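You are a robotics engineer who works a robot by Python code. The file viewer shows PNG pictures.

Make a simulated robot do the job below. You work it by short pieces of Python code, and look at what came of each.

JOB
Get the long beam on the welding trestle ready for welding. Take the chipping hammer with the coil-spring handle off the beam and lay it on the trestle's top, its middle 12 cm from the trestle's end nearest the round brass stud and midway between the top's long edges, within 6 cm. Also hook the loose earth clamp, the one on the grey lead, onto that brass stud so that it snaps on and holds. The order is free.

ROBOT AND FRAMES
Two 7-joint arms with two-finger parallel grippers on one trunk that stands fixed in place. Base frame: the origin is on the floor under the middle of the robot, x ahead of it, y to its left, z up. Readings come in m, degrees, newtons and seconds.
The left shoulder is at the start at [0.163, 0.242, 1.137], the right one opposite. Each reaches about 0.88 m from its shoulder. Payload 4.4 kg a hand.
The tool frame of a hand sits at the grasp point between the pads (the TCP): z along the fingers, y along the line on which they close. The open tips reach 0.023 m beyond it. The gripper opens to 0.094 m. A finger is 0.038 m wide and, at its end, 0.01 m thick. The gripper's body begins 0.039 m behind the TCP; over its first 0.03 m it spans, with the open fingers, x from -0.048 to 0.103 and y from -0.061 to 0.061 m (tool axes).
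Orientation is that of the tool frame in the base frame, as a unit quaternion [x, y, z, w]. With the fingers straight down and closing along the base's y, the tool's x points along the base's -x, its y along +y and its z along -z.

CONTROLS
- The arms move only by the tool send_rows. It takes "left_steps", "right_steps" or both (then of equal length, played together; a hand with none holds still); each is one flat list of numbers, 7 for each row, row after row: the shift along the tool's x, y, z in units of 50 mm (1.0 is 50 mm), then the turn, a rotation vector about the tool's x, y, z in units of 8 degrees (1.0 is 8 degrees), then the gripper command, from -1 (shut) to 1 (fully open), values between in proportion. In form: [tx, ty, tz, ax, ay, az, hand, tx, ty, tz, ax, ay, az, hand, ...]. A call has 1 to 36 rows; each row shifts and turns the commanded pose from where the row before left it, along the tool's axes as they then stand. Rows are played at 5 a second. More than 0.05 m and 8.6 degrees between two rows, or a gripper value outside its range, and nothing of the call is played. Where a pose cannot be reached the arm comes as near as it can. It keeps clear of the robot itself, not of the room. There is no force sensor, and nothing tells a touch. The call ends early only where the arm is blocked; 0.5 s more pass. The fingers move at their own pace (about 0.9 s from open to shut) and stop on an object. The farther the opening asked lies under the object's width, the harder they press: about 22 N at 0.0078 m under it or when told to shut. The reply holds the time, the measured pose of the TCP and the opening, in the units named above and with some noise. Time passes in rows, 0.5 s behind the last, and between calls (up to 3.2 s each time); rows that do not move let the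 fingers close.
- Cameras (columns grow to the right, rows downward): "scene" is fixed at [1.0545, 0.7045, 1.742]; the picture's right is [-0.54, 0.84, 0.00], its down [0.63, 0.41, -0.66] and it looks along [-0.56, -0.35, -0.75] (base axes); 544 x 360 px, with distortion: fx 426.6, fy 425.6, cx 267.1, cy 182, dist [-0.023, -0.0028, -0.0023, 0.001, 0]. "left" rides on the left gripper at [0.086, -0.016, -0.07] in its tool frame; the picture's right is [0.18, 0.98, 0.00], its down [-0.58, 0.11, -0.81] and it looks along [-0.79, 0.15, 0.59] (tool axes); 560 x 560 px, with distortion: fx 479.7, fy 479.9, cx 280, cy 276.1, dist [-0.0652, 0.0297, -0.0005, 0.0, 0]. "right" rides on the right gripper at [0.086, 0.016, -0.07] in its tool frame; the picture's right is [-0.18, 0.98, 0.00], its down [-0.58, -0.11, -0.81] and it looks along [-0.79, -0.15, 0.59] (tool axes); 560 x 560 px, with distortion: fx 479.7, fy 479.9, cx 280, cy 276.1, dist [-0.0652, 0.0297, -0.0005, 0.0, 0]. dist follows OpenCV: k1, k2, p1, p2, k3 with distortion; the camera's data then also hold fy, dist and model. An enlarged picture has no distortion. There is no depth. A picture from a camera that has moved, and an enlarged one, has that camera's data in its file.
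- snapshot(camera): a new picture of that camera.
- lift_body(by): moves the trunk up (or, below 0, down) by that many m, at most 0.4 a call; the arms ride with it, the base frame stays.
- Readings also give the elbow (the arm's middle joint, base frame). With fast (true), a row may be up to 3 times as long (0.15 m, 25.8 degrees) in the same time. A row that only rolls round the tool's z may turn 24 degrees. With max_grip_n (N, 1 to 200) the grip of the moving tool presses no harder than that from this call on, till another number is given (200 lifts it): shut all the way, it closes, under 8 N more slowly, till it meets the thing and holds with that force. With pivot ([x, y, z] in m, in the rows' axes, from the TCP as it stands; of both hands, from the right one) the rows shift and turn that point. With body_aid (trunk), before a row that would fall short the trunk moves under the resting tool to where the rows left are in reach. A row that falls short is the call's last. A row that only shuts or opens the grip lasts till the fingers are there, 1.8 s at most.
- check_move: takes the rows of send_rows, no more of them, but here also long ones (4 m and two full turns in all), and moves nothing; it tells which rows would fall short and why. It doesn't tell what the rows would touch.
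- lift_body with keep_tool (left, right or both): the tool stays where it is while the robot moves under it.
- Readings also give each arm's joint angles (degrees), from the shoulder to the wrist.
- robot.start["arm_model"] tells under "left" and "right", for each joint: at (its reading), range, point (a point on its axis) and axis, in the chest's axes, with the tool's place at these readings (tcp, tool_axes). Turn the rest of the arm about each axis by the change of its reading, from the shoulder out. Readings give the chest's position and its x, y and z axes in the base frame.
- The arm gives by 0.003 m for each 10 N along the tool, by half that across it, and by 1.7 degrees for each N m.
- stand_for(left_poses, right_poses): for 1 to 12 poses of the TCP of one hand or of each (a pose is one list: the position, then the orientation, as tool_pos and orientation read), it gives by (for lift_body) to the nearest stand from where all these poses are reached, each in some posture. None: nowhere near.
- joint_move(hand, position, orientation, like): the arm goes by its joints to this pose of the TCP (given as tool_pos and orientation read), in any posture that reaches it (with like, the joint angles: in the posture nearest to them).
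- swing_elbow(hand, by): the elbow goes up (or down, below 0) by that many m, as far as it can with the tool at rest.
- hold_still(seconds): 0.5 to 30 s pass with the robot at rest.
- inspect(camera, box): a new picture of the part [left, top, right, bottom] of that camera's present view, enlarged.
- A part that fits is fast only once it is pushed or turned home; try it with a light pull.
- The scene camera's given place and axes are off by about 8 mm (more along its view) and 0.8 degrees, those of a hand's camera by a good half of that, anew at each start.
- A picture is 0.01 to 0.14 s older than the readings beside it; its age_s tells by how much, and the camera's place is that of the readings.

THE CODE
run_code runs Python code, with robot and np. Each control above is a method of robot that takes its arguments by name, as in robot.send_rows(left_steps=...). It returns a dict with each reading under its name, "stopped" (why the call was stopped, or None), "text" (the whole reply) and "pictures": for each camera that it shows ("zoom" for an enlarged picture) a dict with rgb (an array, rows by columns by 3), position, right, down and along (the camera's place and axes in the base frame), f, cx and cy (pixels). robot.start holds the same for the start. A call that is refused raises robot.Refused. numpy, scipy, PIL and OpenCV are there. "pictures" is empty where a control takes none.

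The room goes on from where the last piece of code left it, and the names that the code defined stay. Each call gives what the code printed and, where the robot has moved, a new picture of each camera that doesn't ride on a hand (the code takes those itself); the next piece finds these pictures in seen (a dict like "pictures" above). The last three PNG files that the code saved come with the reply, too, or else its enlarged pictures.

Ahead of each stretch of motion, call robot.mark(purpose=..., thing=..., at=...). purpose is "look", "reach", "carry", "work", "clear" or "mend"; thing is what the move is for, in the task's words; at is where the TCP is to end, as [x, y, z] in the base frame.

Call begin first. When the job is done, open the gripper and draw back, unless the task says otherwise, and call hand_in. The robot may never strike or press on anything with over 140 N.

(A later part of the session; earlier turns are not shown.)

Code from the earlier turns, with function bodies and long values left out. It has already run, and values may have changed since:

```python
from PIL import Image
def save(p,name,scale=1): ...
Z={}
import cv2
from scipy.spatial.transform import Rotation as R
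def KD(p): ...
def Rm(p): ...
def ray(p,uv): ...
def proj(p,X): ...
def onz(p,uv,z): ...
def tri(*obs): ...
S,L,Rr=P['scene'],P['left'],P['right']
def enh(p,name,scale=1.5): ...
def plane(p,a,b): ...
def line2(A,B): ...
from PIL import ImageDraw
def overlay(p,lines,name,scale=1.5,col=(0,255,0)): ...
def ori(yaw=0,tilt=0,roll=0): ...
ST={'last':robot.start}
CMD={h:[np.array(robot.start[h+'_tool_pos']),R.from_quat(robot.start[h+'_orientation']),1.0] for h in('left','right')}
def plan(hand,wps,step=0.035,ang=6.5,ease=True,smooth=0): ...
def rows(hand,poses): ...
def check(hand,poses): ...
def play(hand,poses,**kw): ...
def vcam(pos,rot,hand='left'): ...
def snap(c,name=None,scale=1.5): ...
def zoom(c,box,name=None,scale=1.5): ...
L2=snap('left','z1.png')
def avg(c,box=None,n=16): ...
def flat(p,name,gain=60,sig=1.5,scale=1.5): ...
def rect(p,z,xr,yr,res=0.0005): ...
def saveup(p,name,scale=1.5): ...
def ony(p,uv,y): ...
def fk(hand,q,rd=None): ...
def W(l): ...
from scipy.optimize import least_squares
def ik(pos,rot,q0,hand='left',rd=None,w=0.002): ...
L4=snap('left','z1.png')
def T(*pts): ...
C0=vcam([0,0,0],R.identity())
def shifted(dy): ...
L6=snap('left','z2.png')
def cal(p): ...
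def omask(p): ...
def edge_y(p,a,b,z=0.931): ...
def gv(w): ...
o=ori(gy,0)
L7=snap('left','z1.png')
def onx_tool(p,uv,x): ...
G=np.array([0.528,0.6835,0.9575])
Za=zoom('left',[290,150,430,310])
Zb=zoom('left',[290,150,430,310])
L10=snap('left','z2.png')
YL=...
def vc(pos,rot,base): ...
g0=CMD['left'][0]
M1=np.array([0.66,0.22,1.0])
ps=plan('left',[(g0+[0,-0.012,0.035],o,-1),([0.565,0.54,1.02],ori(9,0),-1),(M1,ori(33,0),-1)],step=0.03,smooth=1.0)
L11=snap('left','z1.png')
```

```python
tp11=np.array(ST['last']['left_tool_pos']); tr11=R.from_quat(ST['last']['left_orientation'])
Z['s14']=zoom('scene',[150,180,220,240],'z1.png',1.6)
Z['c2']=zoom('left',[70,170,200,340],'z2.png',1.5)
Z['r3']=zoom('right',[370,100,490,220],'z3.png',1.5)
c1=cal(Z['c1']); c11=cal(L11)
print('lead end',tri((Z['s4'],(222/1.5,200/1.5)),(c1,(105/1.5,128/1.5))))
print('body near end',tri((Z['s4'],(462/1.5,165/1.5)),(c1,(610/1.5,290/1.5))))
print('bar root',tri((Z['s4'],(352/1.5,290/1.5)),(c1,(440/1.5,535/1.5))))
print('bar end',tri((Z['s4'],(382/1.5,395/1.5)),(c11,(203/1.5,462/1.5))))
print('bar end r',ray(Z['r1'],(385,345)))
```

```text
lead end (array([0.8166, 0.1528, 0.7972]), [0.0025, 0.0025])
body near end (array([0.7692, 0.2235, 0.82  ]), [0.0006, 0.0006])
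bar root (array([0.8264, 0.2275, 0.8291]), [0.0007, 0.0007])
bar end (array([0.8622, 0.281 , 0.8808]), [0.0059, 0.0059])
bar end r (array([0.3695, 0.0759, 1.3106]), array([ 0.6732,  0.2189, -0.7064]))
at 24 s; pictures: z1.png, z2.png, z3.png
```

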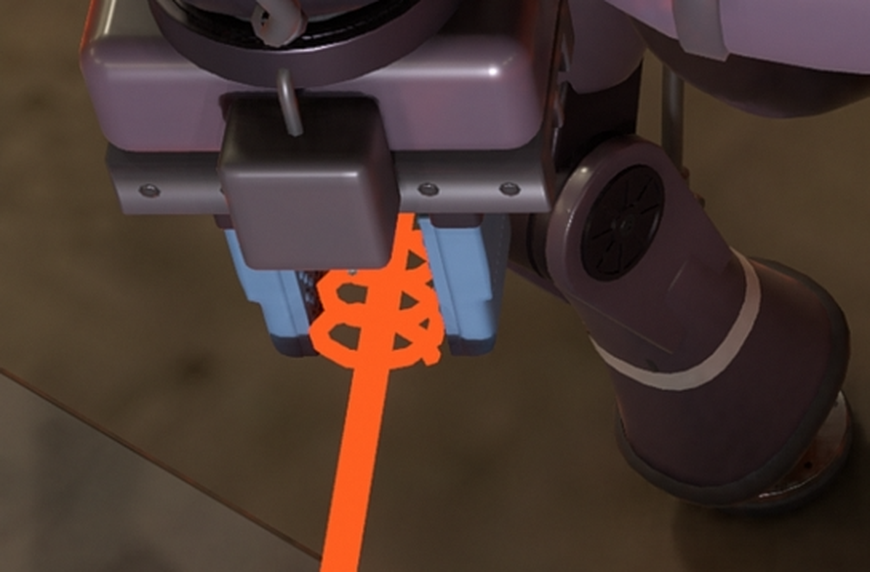

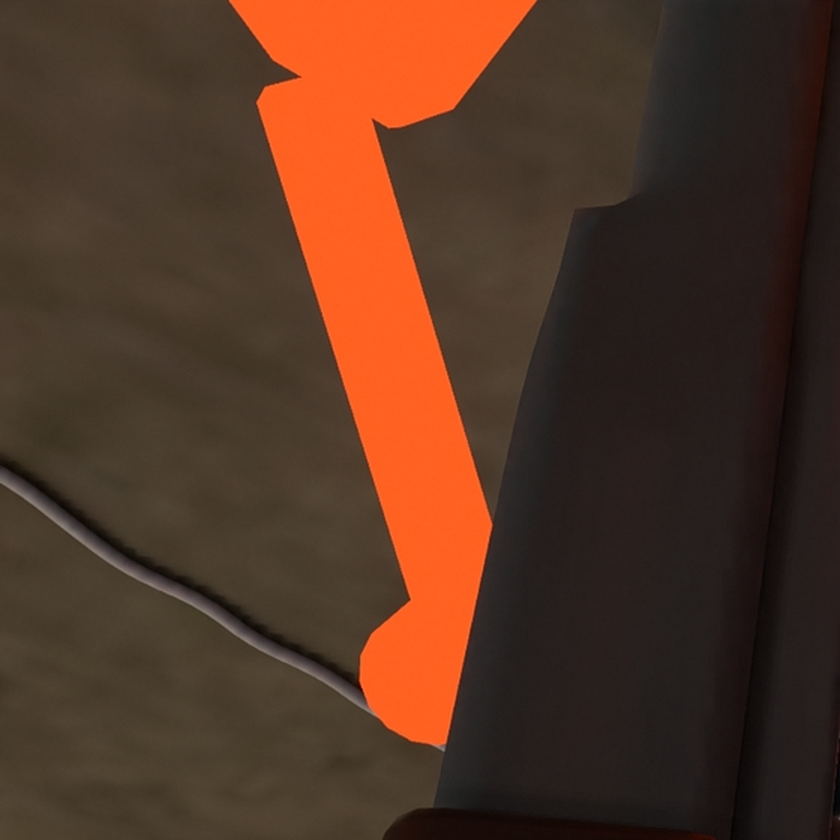

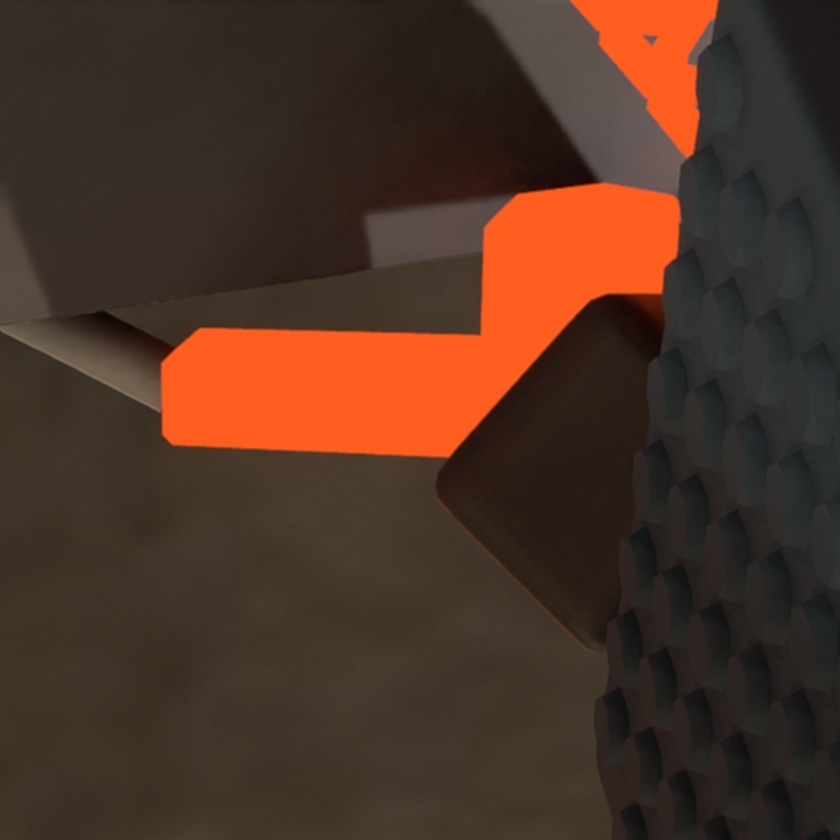

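```python
R2=snap('right','z1.png')
far=[(cal(L),(165,272),(570,326)),(cal(L6),(2,216),(257,268)),(cal(L6),(675,361),(838,398)),(cal(L7),(2,341),(168,368)),(c1,(120,0),(385,178)),(c1,(682,378),(727,408)),(cal(Z['l4']),(447,279),(758,463))]
A=[];b=[]
def fitline(obs):
    rs=[ray(p,np.array(uv)/1.5) for p,a,bb in obs for uv in (a,bb)]
    def f(x):
        P0=np.array([x[0],0.3,x[1]]); d=np.array([x[2],1,0]); out=[]
        for o_,v in rs:
            n=np.cross(v,d); out.append(n@(o_-P0)/np.linalg.norm(n))
        return np.array(out)
    s=least_squares(f,[0.79,0.8,0]); return s.x,s.fun
print('far edge',fitline(far))
print('near edge',onz(cal(L),(2/1.5,110/1.5),0.79),onz(cal(L),(630/1.5,211/1.5),0.79))
for uv in [(573,470),(447,455)]:
    X=onz(Z['s13'],np.array(uv)/2,tp11[2]-0.0102); print(X,tr11.inv().apply(X-tp11))
X=onz(Z['s14'],np.array((378,345))/1.6,tp11[2]-0.0102); print('coil front',X,tr11.inv().apply(X-tp11))
```

```text
far edge (array([0.7847, 0.8078, 0.0032]), array([ 0.0016,  0.0009, -0.0004, -0.0008,  0.0011,  0.0019, -0.0009,
       -0.001 , -0.0004, -0.0002,  0.0002,  0.0002, -0.0012, -0.001 ]))
near edge [0.6726 0.1952 0.79  ] [0.6748 0.6455 0.79  ]
[0.7801 0.3764 0.9861] [-0.1872  0.0637  0.0101]
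[0.8076 0.3178 0.9861] [-0.1785 -0.0004  0.01  ]
coil front [0.6857 0.238  0.9861] [-0.0328 -0.0012  0.0102]
at 24 s; pictures: z1.png
```

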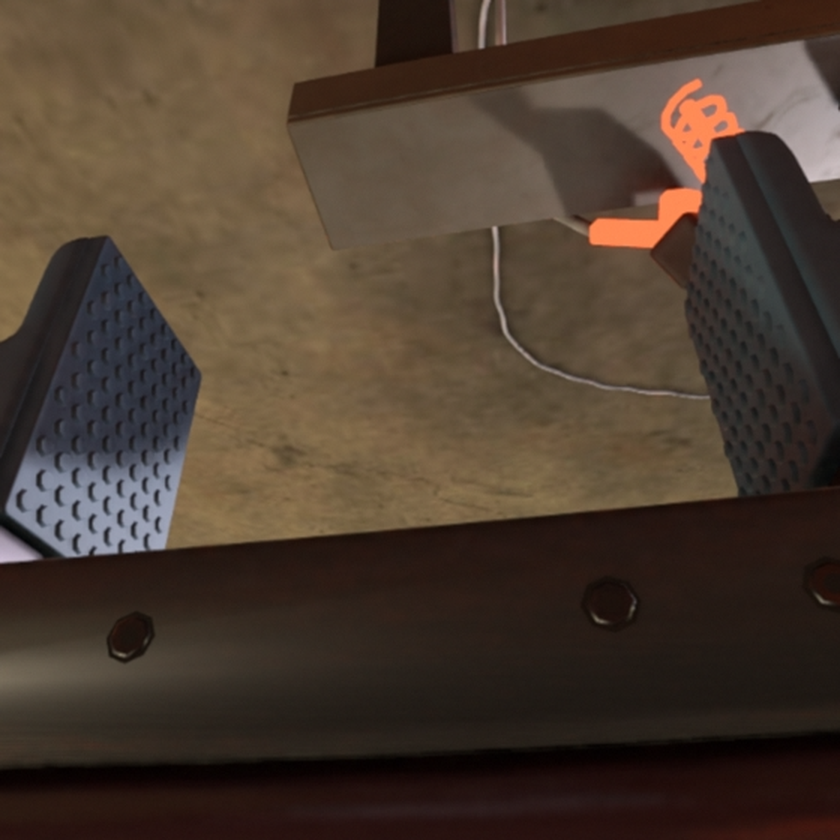

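```python
Z['s15']=zoom('scene',[190,265,250,305],'z1.png',2)
Z['s16']=zoom('scene',[60,190,150,250],'z2.png',2)
Z['r4']=zoom('right',[170,40,310,180],'z3.png',1.5)
```

```text
at 24 s; pictures: z1.png, z2.png, z3.png
```

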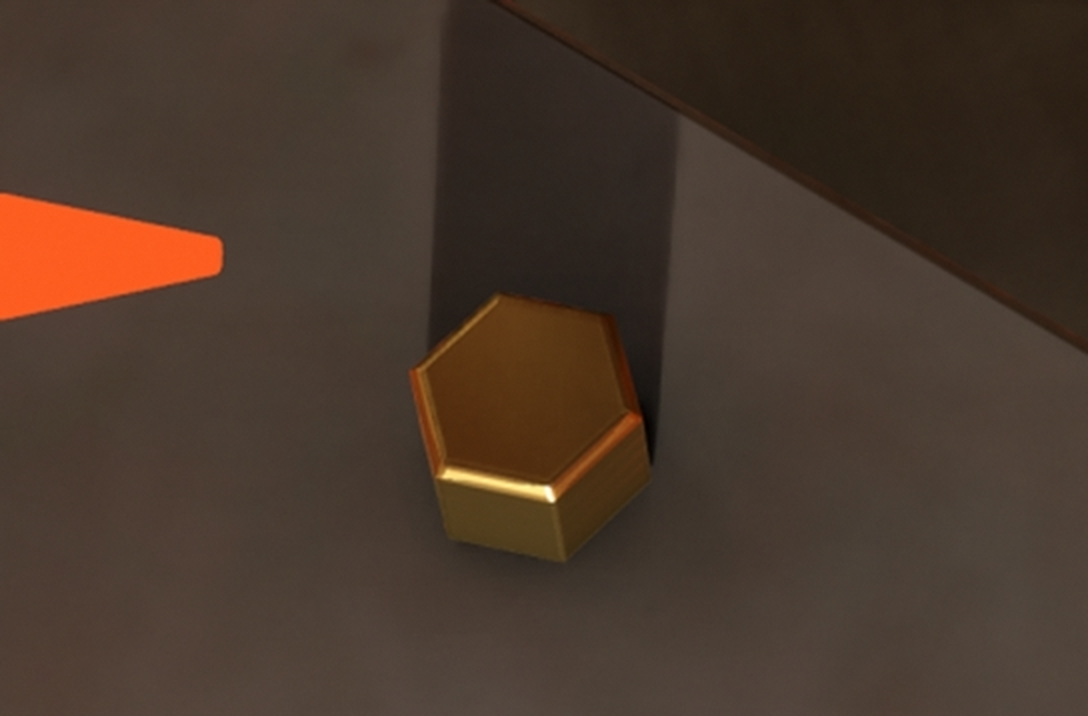

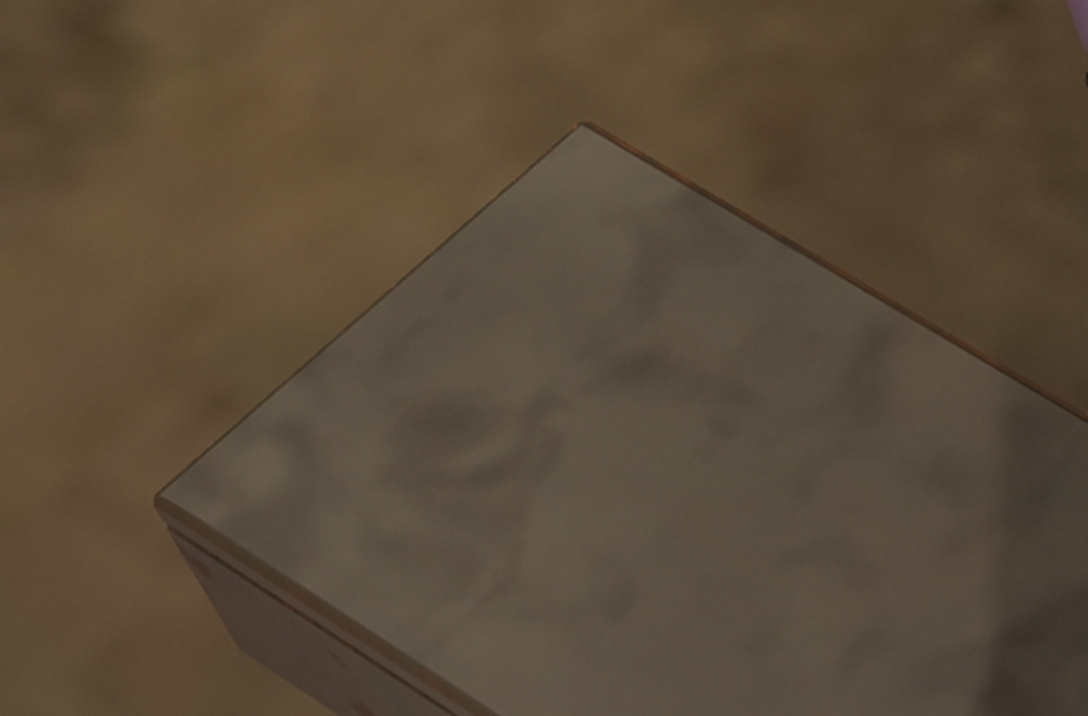

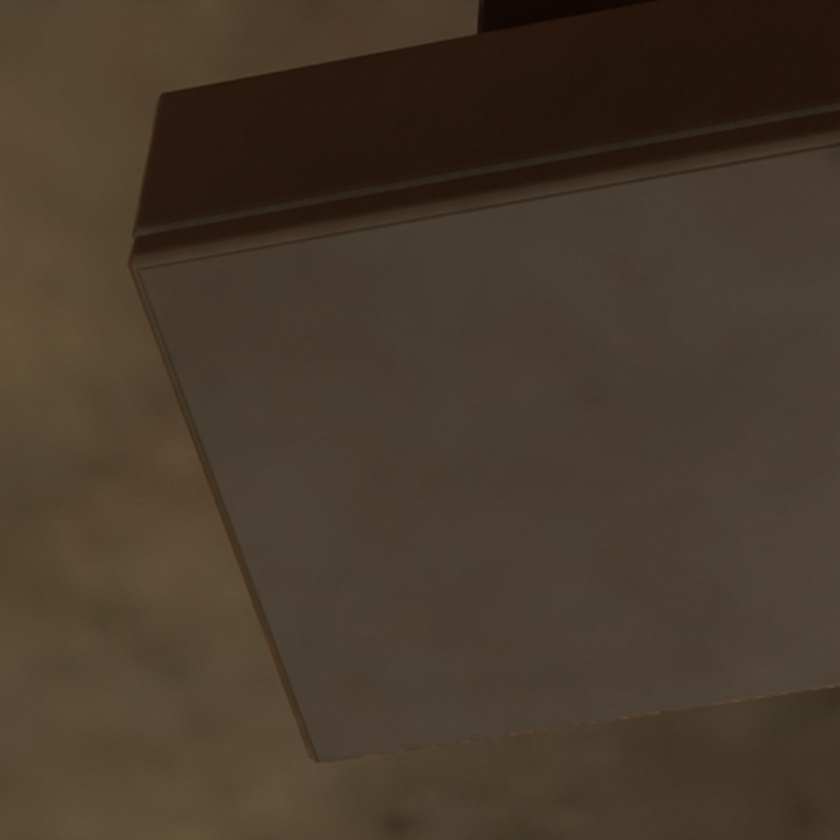

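```python
CR0=vcam([0,0,0],R.identity(),'right')
def kind(p):
    return 'scene' if np.linalg.norm(np.array(p['position'])-S['position'])<1e-3 else ('right' if np.linalg.norm(np.array(p['position'])-Rr['position'])<0.01 else 'left')
def adj(p,c,k=None):
    k=k or kind(p); i={'scene':0,'left':6,'right':12}[k]; M=Rm(p)
    q=dict(p); q['position']=np.array(p['position'])+M.T@c[i:i+3]
    M2=R.from_rotvec(c[i+3:i+6]).as_matrix()@M; q['right'],q['down'],q['along']=M2; q['cal']=True; return q
def pose_of(pos,yaw): return np.array(pos),ori(yaw,0)
def model(x):
    xn,xf,ye,zt,a,by0,by1,bz,b,hx,hy,hh,hr,ha=x[18:32]
    Rz=R.from_euler('z',a).as_matrix(); Rb=R.from_euler('z',b).as_matrix(); c0=np.array([0.72,0.3,0]); c1_=np.array([0.6,0.7,0])
    t=lambda p:Rz@(np.array(p)-c0)+c0; bb=lambda p:Rb@(np.array(p)-c1_)+c1_
    m={'cn':t([xn,ye,zt]),'cf':t([xf,ye,zt]),'near':(t([xn,0,zt]),Rz[:,1]),'far':(t([xf,0,zt]),Rz[:,1]),
       'bn':(bb([0,by0,bz]),Rb[:,0]),'bf':(bb([0,by1,bz]),Rb[:,0]),'bl':(bb([0,by0,zt]),Rb[:,0]),
       'box0':np.r_[x[32:34],bz],'box1':x[34:37],'hc':np.array([hx,hy,zt+hh]),'tip':x[37:40]}
    for i in range(6): m['h%d'%i]=np.array([hx+hr*np.cos(ha+i*np.pi/3),hy+hr*np.sin(ha+i*np.pi/3),zt])
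    return m
OBS=[(Z['s16'],2,(584,123),'cn'),(Z['s16'],2,(156,497),'cf'),(Z['r4'],1.5,(133,266),'cn'),(Z['r4'],1.5,(314,762),'cf'),
 (Z['s16'],2,(1086,420),'near'),(Z['s15'],2,(500,3),'near'),(Z['s15'],2,(1086,349),'near'),(Z['s8'],2,(218,585),'near'),(Z['s16'],2,(490,713),'far'),(Z['s4'],1.5,(816,512),'far'),
 (Z['r4'],1.5,(838,141),'near'),(Z['r4'],1.5,(838,686),'far'),(Z['r3'],1.5,(482,251),'far'),
 (Z['l1'],1,(1,29),'near'),(Z['l1'],1,(558,119),'near'),(Z['l1'],1,(50,432),'far'),(Z['l1'],1,(558,501),'far'),(L,1.5,(570,326),'far'),
 (L6,1.5,(2,216),'far'),(L6,1.5,(257,268),'far'),(Z['l13'],1.5,(604,71),'far'),(Z['l13'],1.5,(838,121),'far'),(L7,1.5,(2,341),'far'),(L7,1.5,(168,368),'far'),(L7,1.5,(2,161),'near'),(L7,1.5,(182,197),'near'),
 (Z['c1'],1.5,(120,0),'far'),(Z['c1'],1.5,(385,178),'far'),(Z['c1'],1.5,(727,408),'far'),(Z['l4'],1.5,(447,279),'far'),(Z['l4'],1.5,(758,463),'far'),
 (Z['l4'],1.5,(839,49),'bf'),(Z['l4'],1.5,(0,537),'bf'),(Z['l13'],1.5,(663,0),'bf'),(Z['l13'],1.5,(104,637),'bf'),(L4,1.5,(818,289),'bf'),(L4,1.5,(575,535),'bf'),(Z['l9'],1.5,(300,184),'bf'),(Z['l9'],1.5,(700,244),'bf'),(Z['l8'],1.5,(0,191),'bf'),
 (Z['s8'],2,(676,465),'bf'),(Z['s8'],2,(576,715),'bf'),(Z['s2'],1,(421,357),'bf'),(Z['s8'],2,(543,0),'bn'),(Z['s8'],2,(153,715),'bn'),(Z['s2'],1,(273,357),'bn'),
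 (L6,1.5,(304,1),'bn'),(L6,1.5,(212,585),'bn'),(L7,1.5,(189,1),'bn'),(L7,1.5,(182,340),'bn'),(L,1.5,(740,2),'bl'),(L,1.5,(430,603),'bl'),(L2,1.5,(443,0),'bl'),(L2,1.5,(163,355),'bl'),
 (Z['s8'],2,(563,407),'box0'),(L4,1.5,(716,63),'box0'),(L7,1.5,(556,243),'box0'),(Z['l9'],1.5,(772,255),'box0'),
 (Z['s8'],2,(595,355),'box1'),(L4,1.5,(835,308),'box1'),(Z['l9'],1.5,(624,755),'box1'),
 (Z['s15'],2,(524,387),'hc'),(Z['l1'],1,(271,303),'hc'),
 (Z['s15'],2,(446,540),'h0'),(Z['s15'],2,(566,562),'h1'),(Z['s15'],2,(652,476),'h2'),(Z['l1'],1,(339,250),'h2'),(Z['l1'],1,(292,209),'h3'),(Z['l1'],1,(229,218),'h4')]
def TP(pos,rot,p): return np.array(pos)+rot.apply(p)
KN=[(Z['s10'],2,(395,478),TP([0.5968,0.6974,0.9634],ori(6),[-0.0185,-0.0048,0.023])),(Z['s10'],2,(438,495),TP([0.5968,0.6974,0.9634],ori(6),[-0.0185,0.0048,0.023])),
    (Z['s14'],1.6,(310,355),TP(tp11,tr11,[-0.0185,-0.0157,0.023])),(Z['s14'],1.6,(451,354),TP(tp11,tr11,[-0.0185,0.0157,0.023])),
    (Z['s12'],1.6,(266,250),TP([0.5269,0.6853,1.0119],ori(5),[-0.0185,-0.0227,0.023])),(Z['s12'],1.6,(383,297),TP([0.5269,0.6853,1.0119],ori(5),[-0.0185,0.0227,0.023]))]
FG=[(C0,'left',uv,X) for uv,X in [((735,287),(0.0185,0.048,0.023)),((676,277),(0.0185,0.0374,0.023)),((592,264),(0.0185,0.0227,0.023)),((639,415),(-0.0185,0.048,0.023)),((592,410),(-0.0185,0.0374,0.023)),((134,194),(0.0185,-0.048,0.023)),((208,204),(0.0185,-0.0374,0.023)),((306,219),(0.0185,-0.0227,0.023)),((423,236),(0.0185,-0.0048,0.023))]]
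FG+=[(CR0,'right',uv,X) for uv,X in [((107,236),(0.0185,-0.048,0.023)),((202,374),(-0.0185,-0.048,0.023)),((712,139),(0.0185,0.048,0.023))]]
def px(uv,s): return (np.array(uv,float)+0.5)/s-0.5
def perp(o_,v,X):
    e=(X-o_)-v*((X-o_)@v); return e
def res(x):
    m=model(x); out=[]
    for p,s,uv,k in OBS:
        o_,v=ray(adj(p,x),px(uv,s)); t=m[k]
        if isinstance(t,tuple):
            n=np.cross(v,t[1]); out.append(n@(o_-t[0])/np.linalg.norm(n)/0.001)
        else: out+=list(perp(o_,v,t)/0.001)
    for p,s,uv,X in KN:
        o_,v=ray(adj(p,x),px(uv,s)); out+=list(perp(o_,v,X)/0.0015)
    for p,k,uv,X in FG:
        o_,v=ray(adj(p,x,k),px(uv,1.5)); out+=list(perp(o_,v,np.array(X))/0.0005)
    sig=np.r_[0.008,0.008,0.012,[0.014]*3,[0.005]*3,[0.008]*3,[0.005]*3,[0.008]*3]
    out+=list(x[:18]/sig); out+=list(x[37:40]); return np.array(out)
x0=np.r_[np.zeros(18),0.66,0.788,-0.083,0.8,0,0.63,0.773,0.931,0,0.718,0.355,0.02,0.016,0.0,0.546,0.725,0.545,0.723,0.982,0,0,0]
sol=least_squares(res,x0,loss='soft_l1',x_scale=0.01); XB=sol.x
print('cams',XB[:18].reshape(3,6)); print('xn,xf,ye,zt,a',XB[18:23]); print('beam',XB[23:27]); print('hex',XB[27:32]); print('box',XB[32:37]); print(np.round(res(XB),1))
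cov=np.linalg.inv(sol.jac.T@sol.jac); print(np.sqrt(np.diag(cov))[18:32])
def cal(p): return p if p.get('cal') else adj(p,XB)
X=onz(cal(R2),px((682,100),1.5),tp11[2]-0.0102); print('coil rear',tr11.inv().apply(X-tp11))
for uv in [(573,470),(447,471)]:
    X=onz(cal(Z['s13']),px(uv,2),tp11[2]-0.0102); print(tr11.inv().apply(X-tp11))
```

```text
cams [[ 0.016   0.0014  0.0216 -0.0049  0.0156 -0.0065]
 [-0.001  -0.0064 -0.0006 -0.0066  0.0048  0.0062]
 [ 0.0012  0.0005  0.0005  0.0026 -0.0004 -0.0001]]
xn,xf,ye,zt,a [ 0.6564  0.7821 -0.0798  0.811   0.0022]
beam [0.6307 0.7745 0.9282 0.0031]
hex [ 0.7093  0.3492  0.0187  0.0157 -0.1364]
box [0.547  0.7258 0.5463 0.7259 0.9804]
[ 0.6 -0.3 -0.  -0.2  0.3 -0.2  0.5 -0.2  0.3 -0.1  0.2 -0.2 -0.1  0.5
  0.7  0.4 -0.3  6.1 -0.5  0.7 -0.   0.5 -0.   0.4 -0.1 -1.6  0.2 -0.6
  0.6  0.5 -1.  -1.5  0.  -0.4 -0.2 -0.   0.2 -0.4 -0.3  1.6  1.7  1.2
  1.4  0.3  0.1 -0.1  0.  -0.2 -1.8 -2.3 -1.2  0.7  0.   0.8  2.5  3.6
 -0.6 -0.4 -2.4 -0.3 -0.7 -1.   0.9  2.2 -0.5  0.2 -0.9 -0.4 -0.8 -0.1
 -0.6 -0.2 -0.  -0.9 -0.3  0.1  0.2 -0.2 -0.1 -0.3  0.4  0.   0.1  0.7
 -0.4 -0.1  0.1  0.1  0.1  0.   0.3 -0.1  0.1 -0.3  0.1  0.4 -0.4 -0.
 -0.7  0.5 -0.7 -0.4 -0.3 -0.3 -0.2  0.7 -0.3  0.1  0.9 -0.1  0.3  1.
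 -0.2 -0.2  0.3 -0.1  0.3 -0.4  0.1 -0.5  0.1  0.3 -0.2  0.4  0.1 -0.
 -0.5  0.3 -0.  -0.3  0.2  0.1 -0.4  0.3  0.   0.5 -0.3  0.1 -0.   0.1
 -0.1  0.3  0.  -0.2 -0.  -0.1 -0.   0.1 -0.  -0.2 -0.1 -0.1  0.1  0.2
  0.2  0.1 -0.3 -0.1 -0.1  0.1 -0.1  2.   0.2  1.8 -0.4  1.1 -0.5 -0.2
 -1.3 -0.1 -0.8  0.6  0.8  0.2  0.1  0.1  0.3 -0.  -0.   0.   0.   0. ]
[0.0009 0.0011 0.0024 0.0015 0.0015 0.0006 0.001  0.0007 0.0025 0.001
 0.0009 0.0014 0.0006 0.0372]
coil rear [ 0.0963 -0.0013  0.0103]
[-0.1779  0.0676  0.0101]
[-0.178   0.0056  0.01  ]
at 24 s; pictures: none, as the robot has not moved
```

```python
def hullmask(p,extra=None):
    m=omask(p).astype(np.uint8)
    if extra is not None:
        for poly in extra: cv2.fillPoly(m,[np.array(poly,np.int32)],1)
    return m
views=[(cal(Z['s4']),hullmask(Z['s4'])),
       (cal(Z['c1']),hullmask(Z['c1'],[np.array([(735,385),(840,370),(840,840),(578,840),(635,620),(685,605)])/1.5])),
       (cal(Z['c2']),hullmask(Z['c2'],[np.array([(660,0),(840,0),(840,840),(380,840),(440,800),(490,520),(572,205),(630,195)])/1.5])),
       (cal(Z['r1']),hullmask(Z['r1'],[[(460,45),(560,20),(560,560),(385,560),(392,440),(420,280),(435,170)]]))]
def carve(views,res=0.0015,dil=2):
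    g=np.mgrid[0.74:0.90:res,0.12:0.32:res,0.76:0.93:res].reshape(3,-1).T; keep=np.ones(len(g),bool); cnt=np.zeros(len(g))
    for p,m in views:
        m=cv2.dilate(m,np.ones((2*dil+1,2*dil+1),np.uint8)); idx=np.where(keep)[0]
        Xc=(g[idx]-p['position'])@Rm(p).T
        if 'dist' in p: uv=proj(p,g[idx])
        else: uv=Xc[:,:2]/Xc[:,2:]*p['f']+[p['cx'],p['cy']]
        u=np.round(uv).astype(int); ins=(u[:,0]>=0)&(u[:,0]<m.shape[1])&(u[:,1]>=0)&(u[:,1]<m.shape[0])
        ok=np.ones(len(idx),bool); ok[ins]=m[u[ins,1],u[ins,0]]>0; keep[idx]=ok; cnt[idx[ins]]+=1
    return g[keep&(cnt>=2)]
V=carve(views); print(len(V),V.min(0),V.max(0))
def show3(V,name,c=(0.82,0.22,0.84),s=2200,Rv=None):
    ims=[]; U=V-np.array(c)
    if Rv is not None: U=U@Rv
    for (i,si,j,sj,k,sk,t) in [(1,-1,0,-1,2,1,'top: up=+x right=-y'),(1,-1,2,-1,0,-1,'from -x: right=-y'),(0,1,2,-1,1,-1,'from -y: right=+x')]:
        im=Image.new('RGB',(480,480),(20,20,20)); d=ImageDraw.Draw(im)
        for q in np.arange(-0.1,0.101,0.02):
            d.line([(240+q*s,0),(240+q*s,480)],fill=(50,50,50)); d.line([(0,240+q*s),(480,240+q*s)],fill=(50,50,50))
        dep=U[:,k]*sk; 
        for n in np.argsort(dep):
            x,y=240+si*U[n,i]*s,240+sj*U[n,j]*s; t_=(dep[n]-dep.min())/(np.ptp(dep)+1e-9)
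            col=tuple(int(v) for v in cv2.applyColorMap(np.uint8([[int(t_*255)]]),cv2.COLORMAP_JET)[0,0][::-1]); d.rectangle([x-2,y-2,x+1,y+1],fill=col)
        d.text((5,5),t); ims.append(np.array(im))
    Image.fromarray(np.hstack(ims)).save(name)
show3(V,'z1.png')
c1=cal(Z['c1']); c11=cal(L11); s4=cal(Z['s4']); r1=cal(Z['r1'])
print('lead end',tri((s4,(222/1.5,200/1.5)),(c1,(105/1.5,128/1.5)),(r1,(175,283))))
print('body near end',tri((s4,(462/1.5,165/1.5)),(c1,(610/1.5,290/1.5))))
print('bar root',tri((s4,(352/1.5,290/1.5)),(c1,(440/1.5,535/1.5))))
print('bar end',tri((s4,(380/1.5,385/1.5)),(c11,(206/1.5,460/1.5))))
```

```text
145590 [0.74 0.15 0.76] [0.899  0.3195 0.9295]
lead end (array([0.8088, 0.1534, 0.8069]), [0.0019, 0.001, 0.0017])
body near end (array([0.7628, 0.2215, 0.8272]), [0.0014, 0.0014])
bar root (array([0.8185, 0.2254, 0.8358]), [0.0026, 0.0026])
bar end (array([0.8508, 0.2772, 0.8861]), [0.0068, 0.0068])
at 24 s; pictures: z1.png
```

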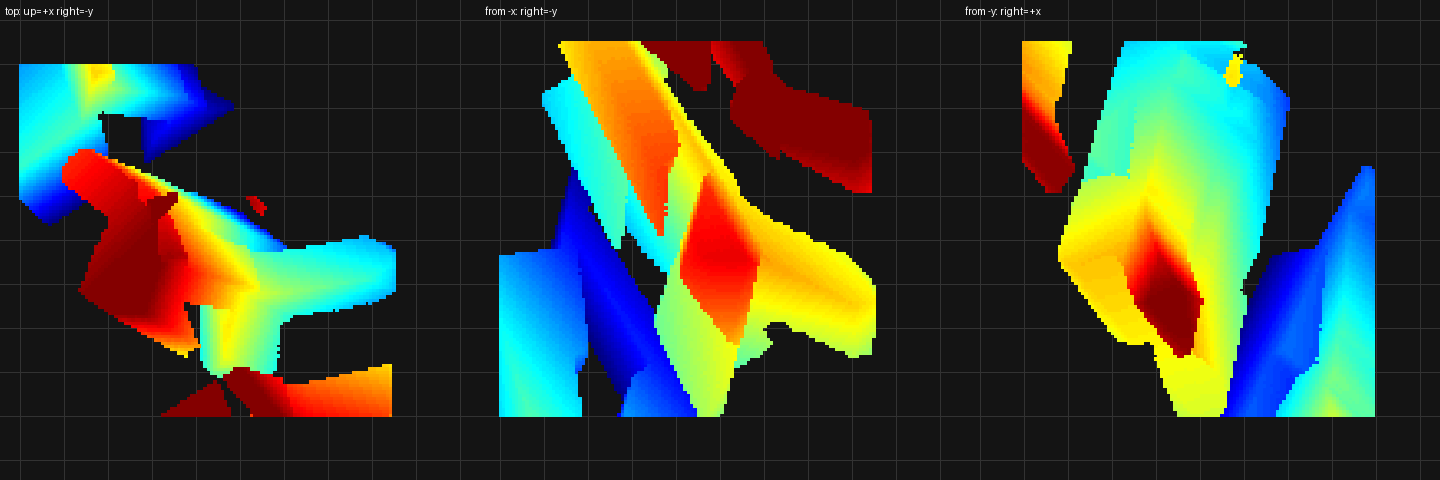

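```python
PL=np.array([0.7245,-0.008,0.8405]); op=ori(94,0)
ps=plan('left',[([0.712,0.045,0.96],ori(80,0),-1),(PL+[0,0,0.06],op,-1)],step=0.03,ang=5.5,smooth=1.0)
ps=ps[:-2]+[(PL+[0,0,dz],op,-1) for dz in (0.056,0.036,0.02,0.008,0.002,0)]
for p_,r_,g_ in ps: print(p_,p_+r_.apply([-0.178,0,0.01]))
r=check('left',ps)
if 'every row' in r['text']:
    robot.mark(purpose='carry',thing='chipping hammer to the trestle top',at=[float(x) for x in PL])
    play('left',ps)
    L12=snap('left','z1.png'); Z['s17']=zoom('scene',[60,170,240,330],'z2.png',2)
```

```text
[0.6619 0.2137 0.9986] [0.8082 0.315  0.9886]
[0.6657 0.2008 0.9956] [0.8057 0.3108 0.9856]
[0.6714 0.1817 0.9912] [0.8009 0.3037 0.9812]
[0.6771 0.1625 0.9869] [0.7952 0.2957 0.9769]
[0.6828 0.1433 0.9825] [0.7884 0.2866 0.9725]
[0.6885 0.1241 0.9781] [0.7808 0.2763 0.9681]
[0.6942 0.105  0.9737] [0.7725 0.2648 0.9637]
[0.6999 0.0858 0.9693] [0.7635 0.252  0.9593]
[0.7056 0.0666 0.9649] [0.7541 0.2379 0.9549]
[0.7109 0.0476 0.9566] [0.7439 0.2226 0.9466]
[0.7158 0.0289 0.9416] [0.7336 0.206  0.9316]
[0.7201 0.0105 0.9212] [0.7229 0.1884 0.9112]
[ 0.7245 -0.008   0.8965] [0.7121 0.1696 0.8865]
[ 0.7245 -0.008   0.8765] [0.7121 0.1696 0.8665]
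[ 0.7245 -0.008   0.8605] [0.7121 0.1696 0.8505]
[ 0.7245 -0.008   0.8485] [0.7121 0.1696 0.8385]
[ 0.7245 -0.008   0.8425] [0.7121 0.1696 0.8325]
[ 0.7245 -0.008   0.8405] [0.7121 0.1696 0.8305]
every row is in reach
stopped: None pos [ 0.725  -0.009   0.8371] err [ 0.0005 -0.001  -0.0034] ang 0.32 w 0.0293 j [90.7, 28.6, -68.7, 71.0, 73.8, -84.9, 154.3] elbow [0.5288, 0.2767, 1.0338]
at 28 s; pictures: scene, z1.png, z2.png
```

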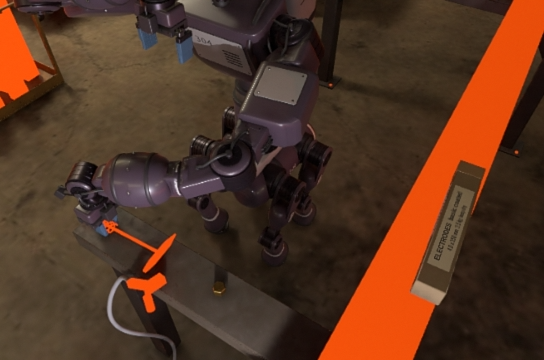

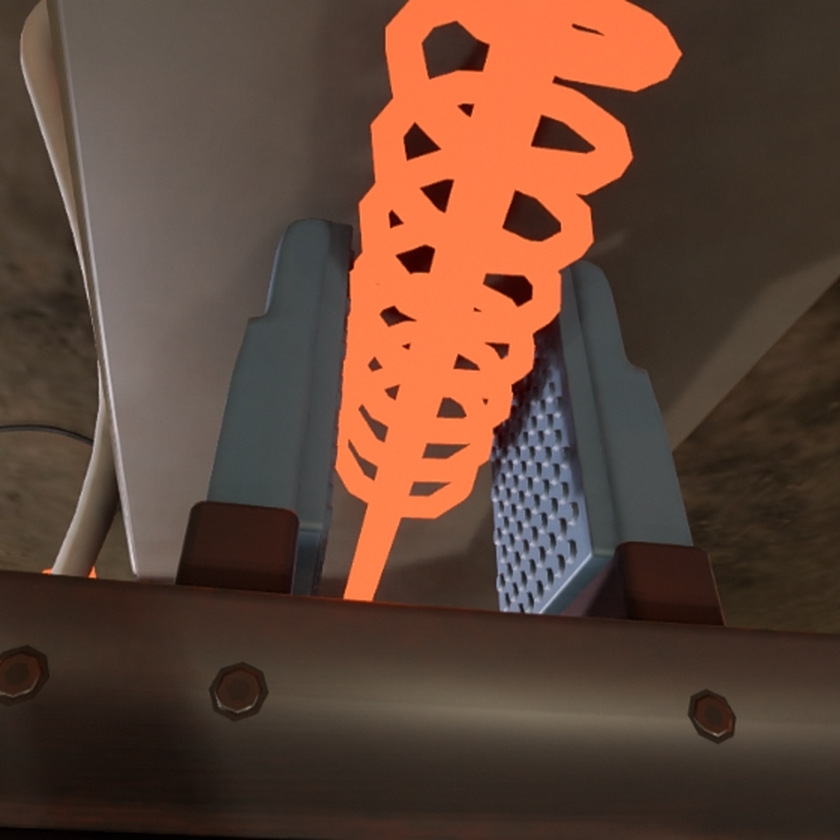

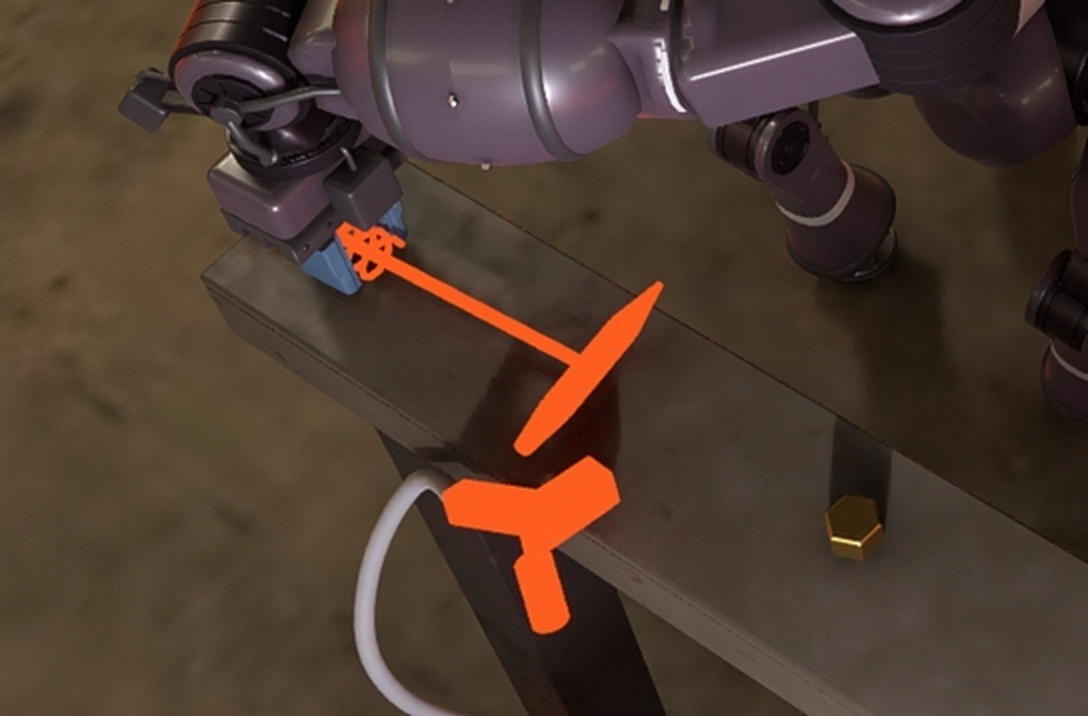

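```python
c12=cal(L12)
for z in (0.805,0.811,0.816):
    print(z,[onz(c12,px(uv,1.5),z)[:2] for uv in [(52,0),(134,575),(838,275),(674,450)]])
# preview of the views on the way up and toward the clamp
YL=[[(0.763,0.2215,0.827),(0.8185,0.2254,0.836),(0.851,0.277,0.886)],[(0.8185,0.2254,0.836),(0.809,0.153,0.807)],[(0.709,0.349,0.811),(0.709,0.349,0.83)],[(0.656,0.6,0.811),(0.656,-0.08,0.811),(0.782,-0.08,0.811),(0.782,0.6,0.811)]]
overlay(vc([0.765,0.075,0.93],ori(66,0),L),YL,'z1.png',1)
overlay(vc([0.79,0.10,0.90],ori(70,12),L),YL,'z2.png',1)
```

```text
0.805 [array([ 0.7859, -0.0458]), array([0.7868, 0.1409]), array([ 0.6537, -0.0312]), array([0.6533, 0.0278])]
0.811 [array([ 0.7837, -0.0489]), array([0.7845, 0.1263]), array([ 0.6595, -0.0352]), array([0.6591, 0.0201])]
0.816 [array([ 0.7817, -0.0516]), array([0.7825, 0.1141]), array([ 0.6644, -0.0386]), array([0.664 , 0.0137])]
at 28 s; pictures: z1.png, z2.png
```

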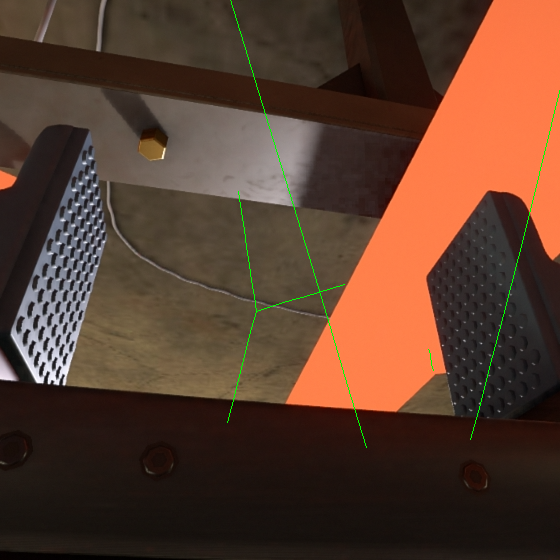

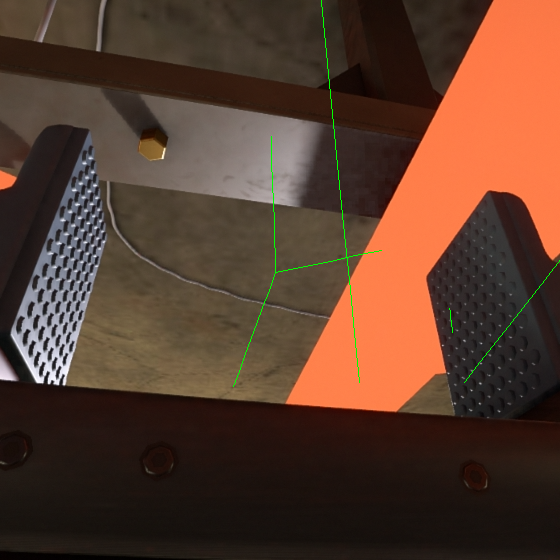

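```python
P2=PL+[0,0,-0.0015]
robot.mark(purpose='clear',thing='chipping hammer',at=[float(x) for x in P2+[0,0,0.05]])
play('left',[(P2,op,-1),(P2,op,gv(0.06))])
V1=np.array([0.79,0.10,0.905])
robot.mark(purpose='reach',thing='earth clamp on the grey lead',at=[float(x) for x in V1])
ps=plan('left',[(P2+[0,0,0.055],op,0.6),(V1,ori(70,12),1.0)],step=0.03,smooth=0.8)
play('left',ps)
L13=snap('left','z1.png'); Z['c3']=zoom('left',[160,130,420,410],'z2.png'); Z['s18']=zoom('scene',[60,170,240,330],'z3.png',2)
```

```text
stopped: None pos [ 0.7241 -0.0081  0.8353] err [-0.0004 -0.0001 -0.0037] ang 0.22 w 0.0605 j [90.5, 28.5, -68.8, 71.0, 73.7, -84.8, 154.3] elbow [0.5297, 0.2755, 1.0356]
stopped: None pos [0.7903 0.1    0.9036] err [ 0.0003  0.     -0.0014] ang 0.29 w 0.0928 j [97.2, 37.0, -71.6, 67.2, 73.0, -91.2, 120.9] elbow [0.5391, 0.3131, 1.0949]
at 32 s; pictures: scene, z1.png, z2.png, z3.png
```

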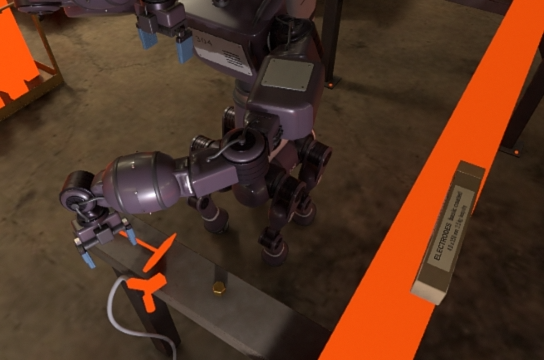

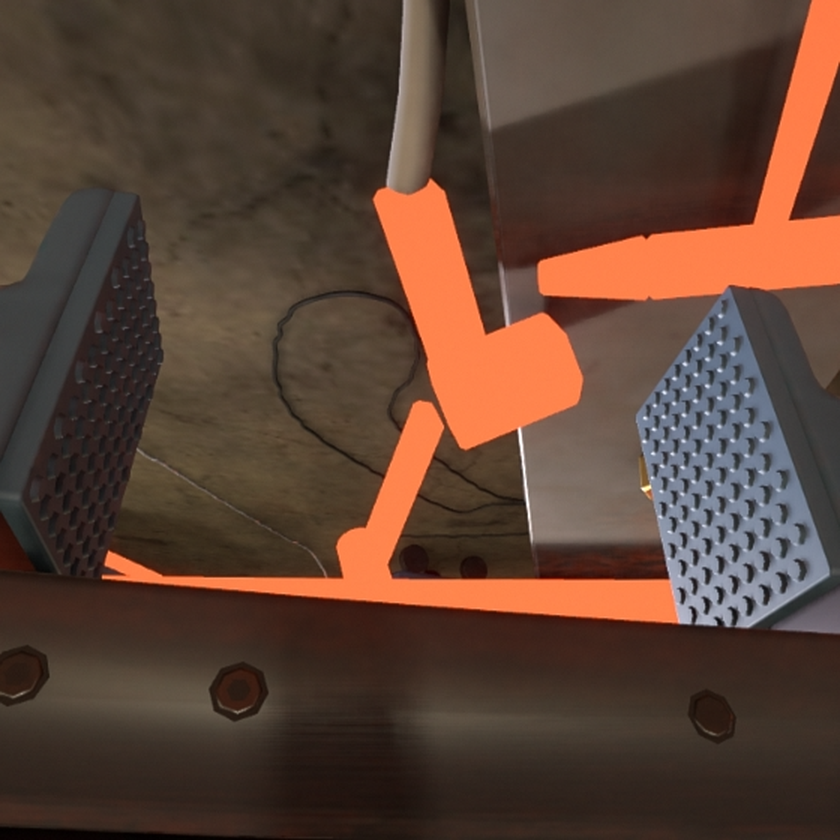

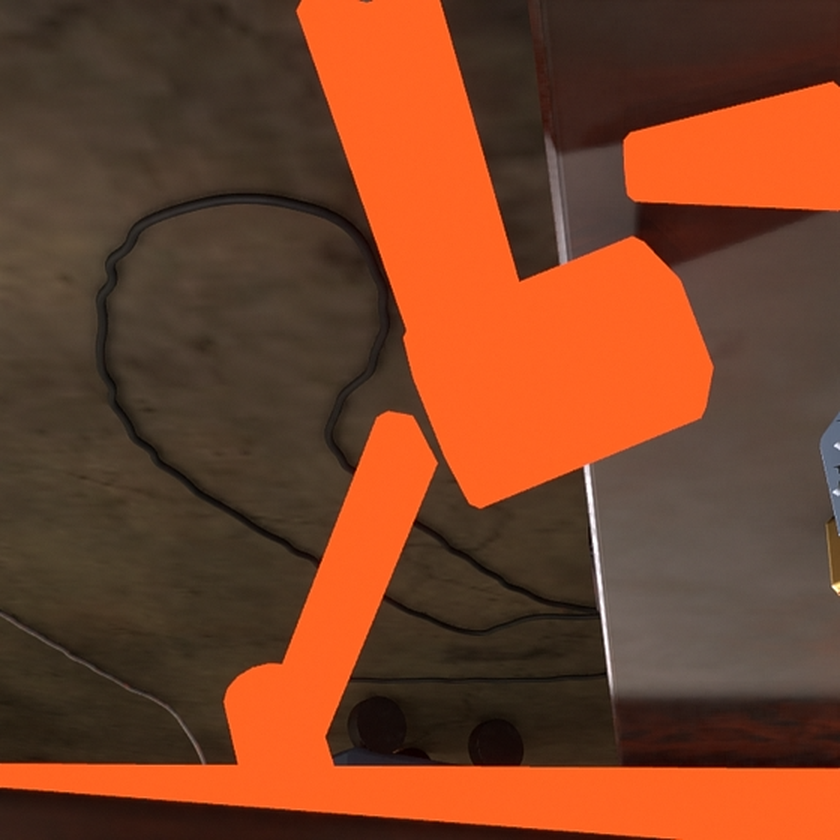

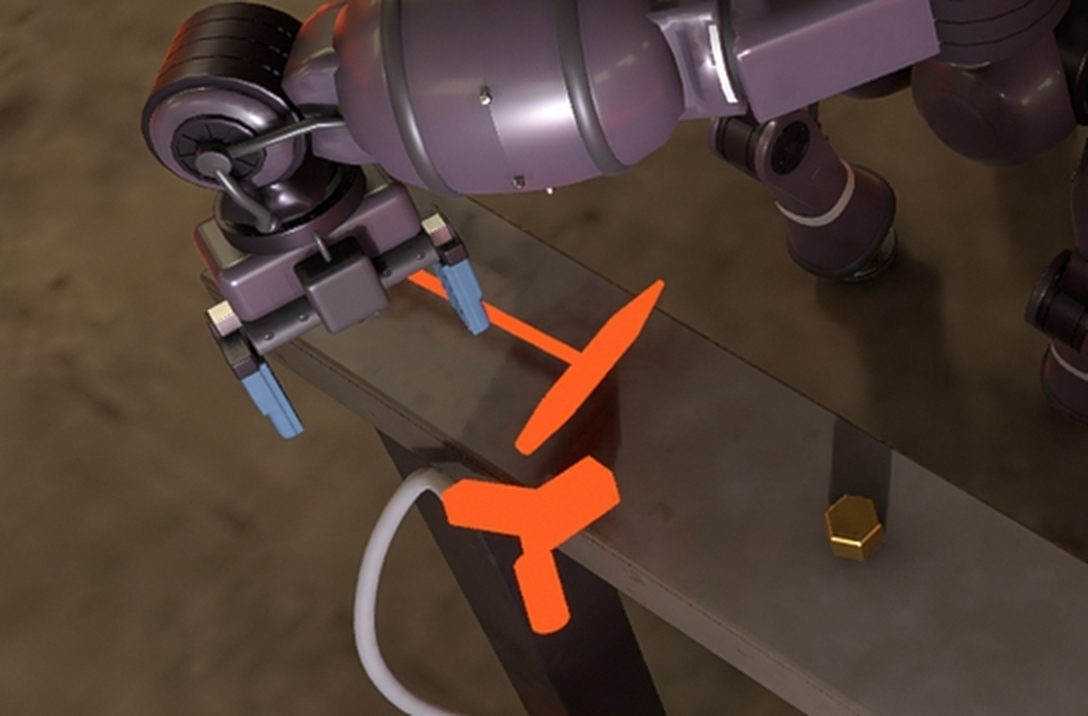

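```python
Z['c4']=zoom('left',[230,100,400,310],'z1.png',1.6); Z['c5']=zoom('left',[200,250,340,400],'z2.png',1.6)
Z['s19']=zoom('scene',[118,266,182,320],'z3.png',2)
print(Z['s19']['f'],Z['c4']['f'])
```

```text
2774.6 1266.6
at 32 s; pictures: z1.png, z2.png, z3.png
```

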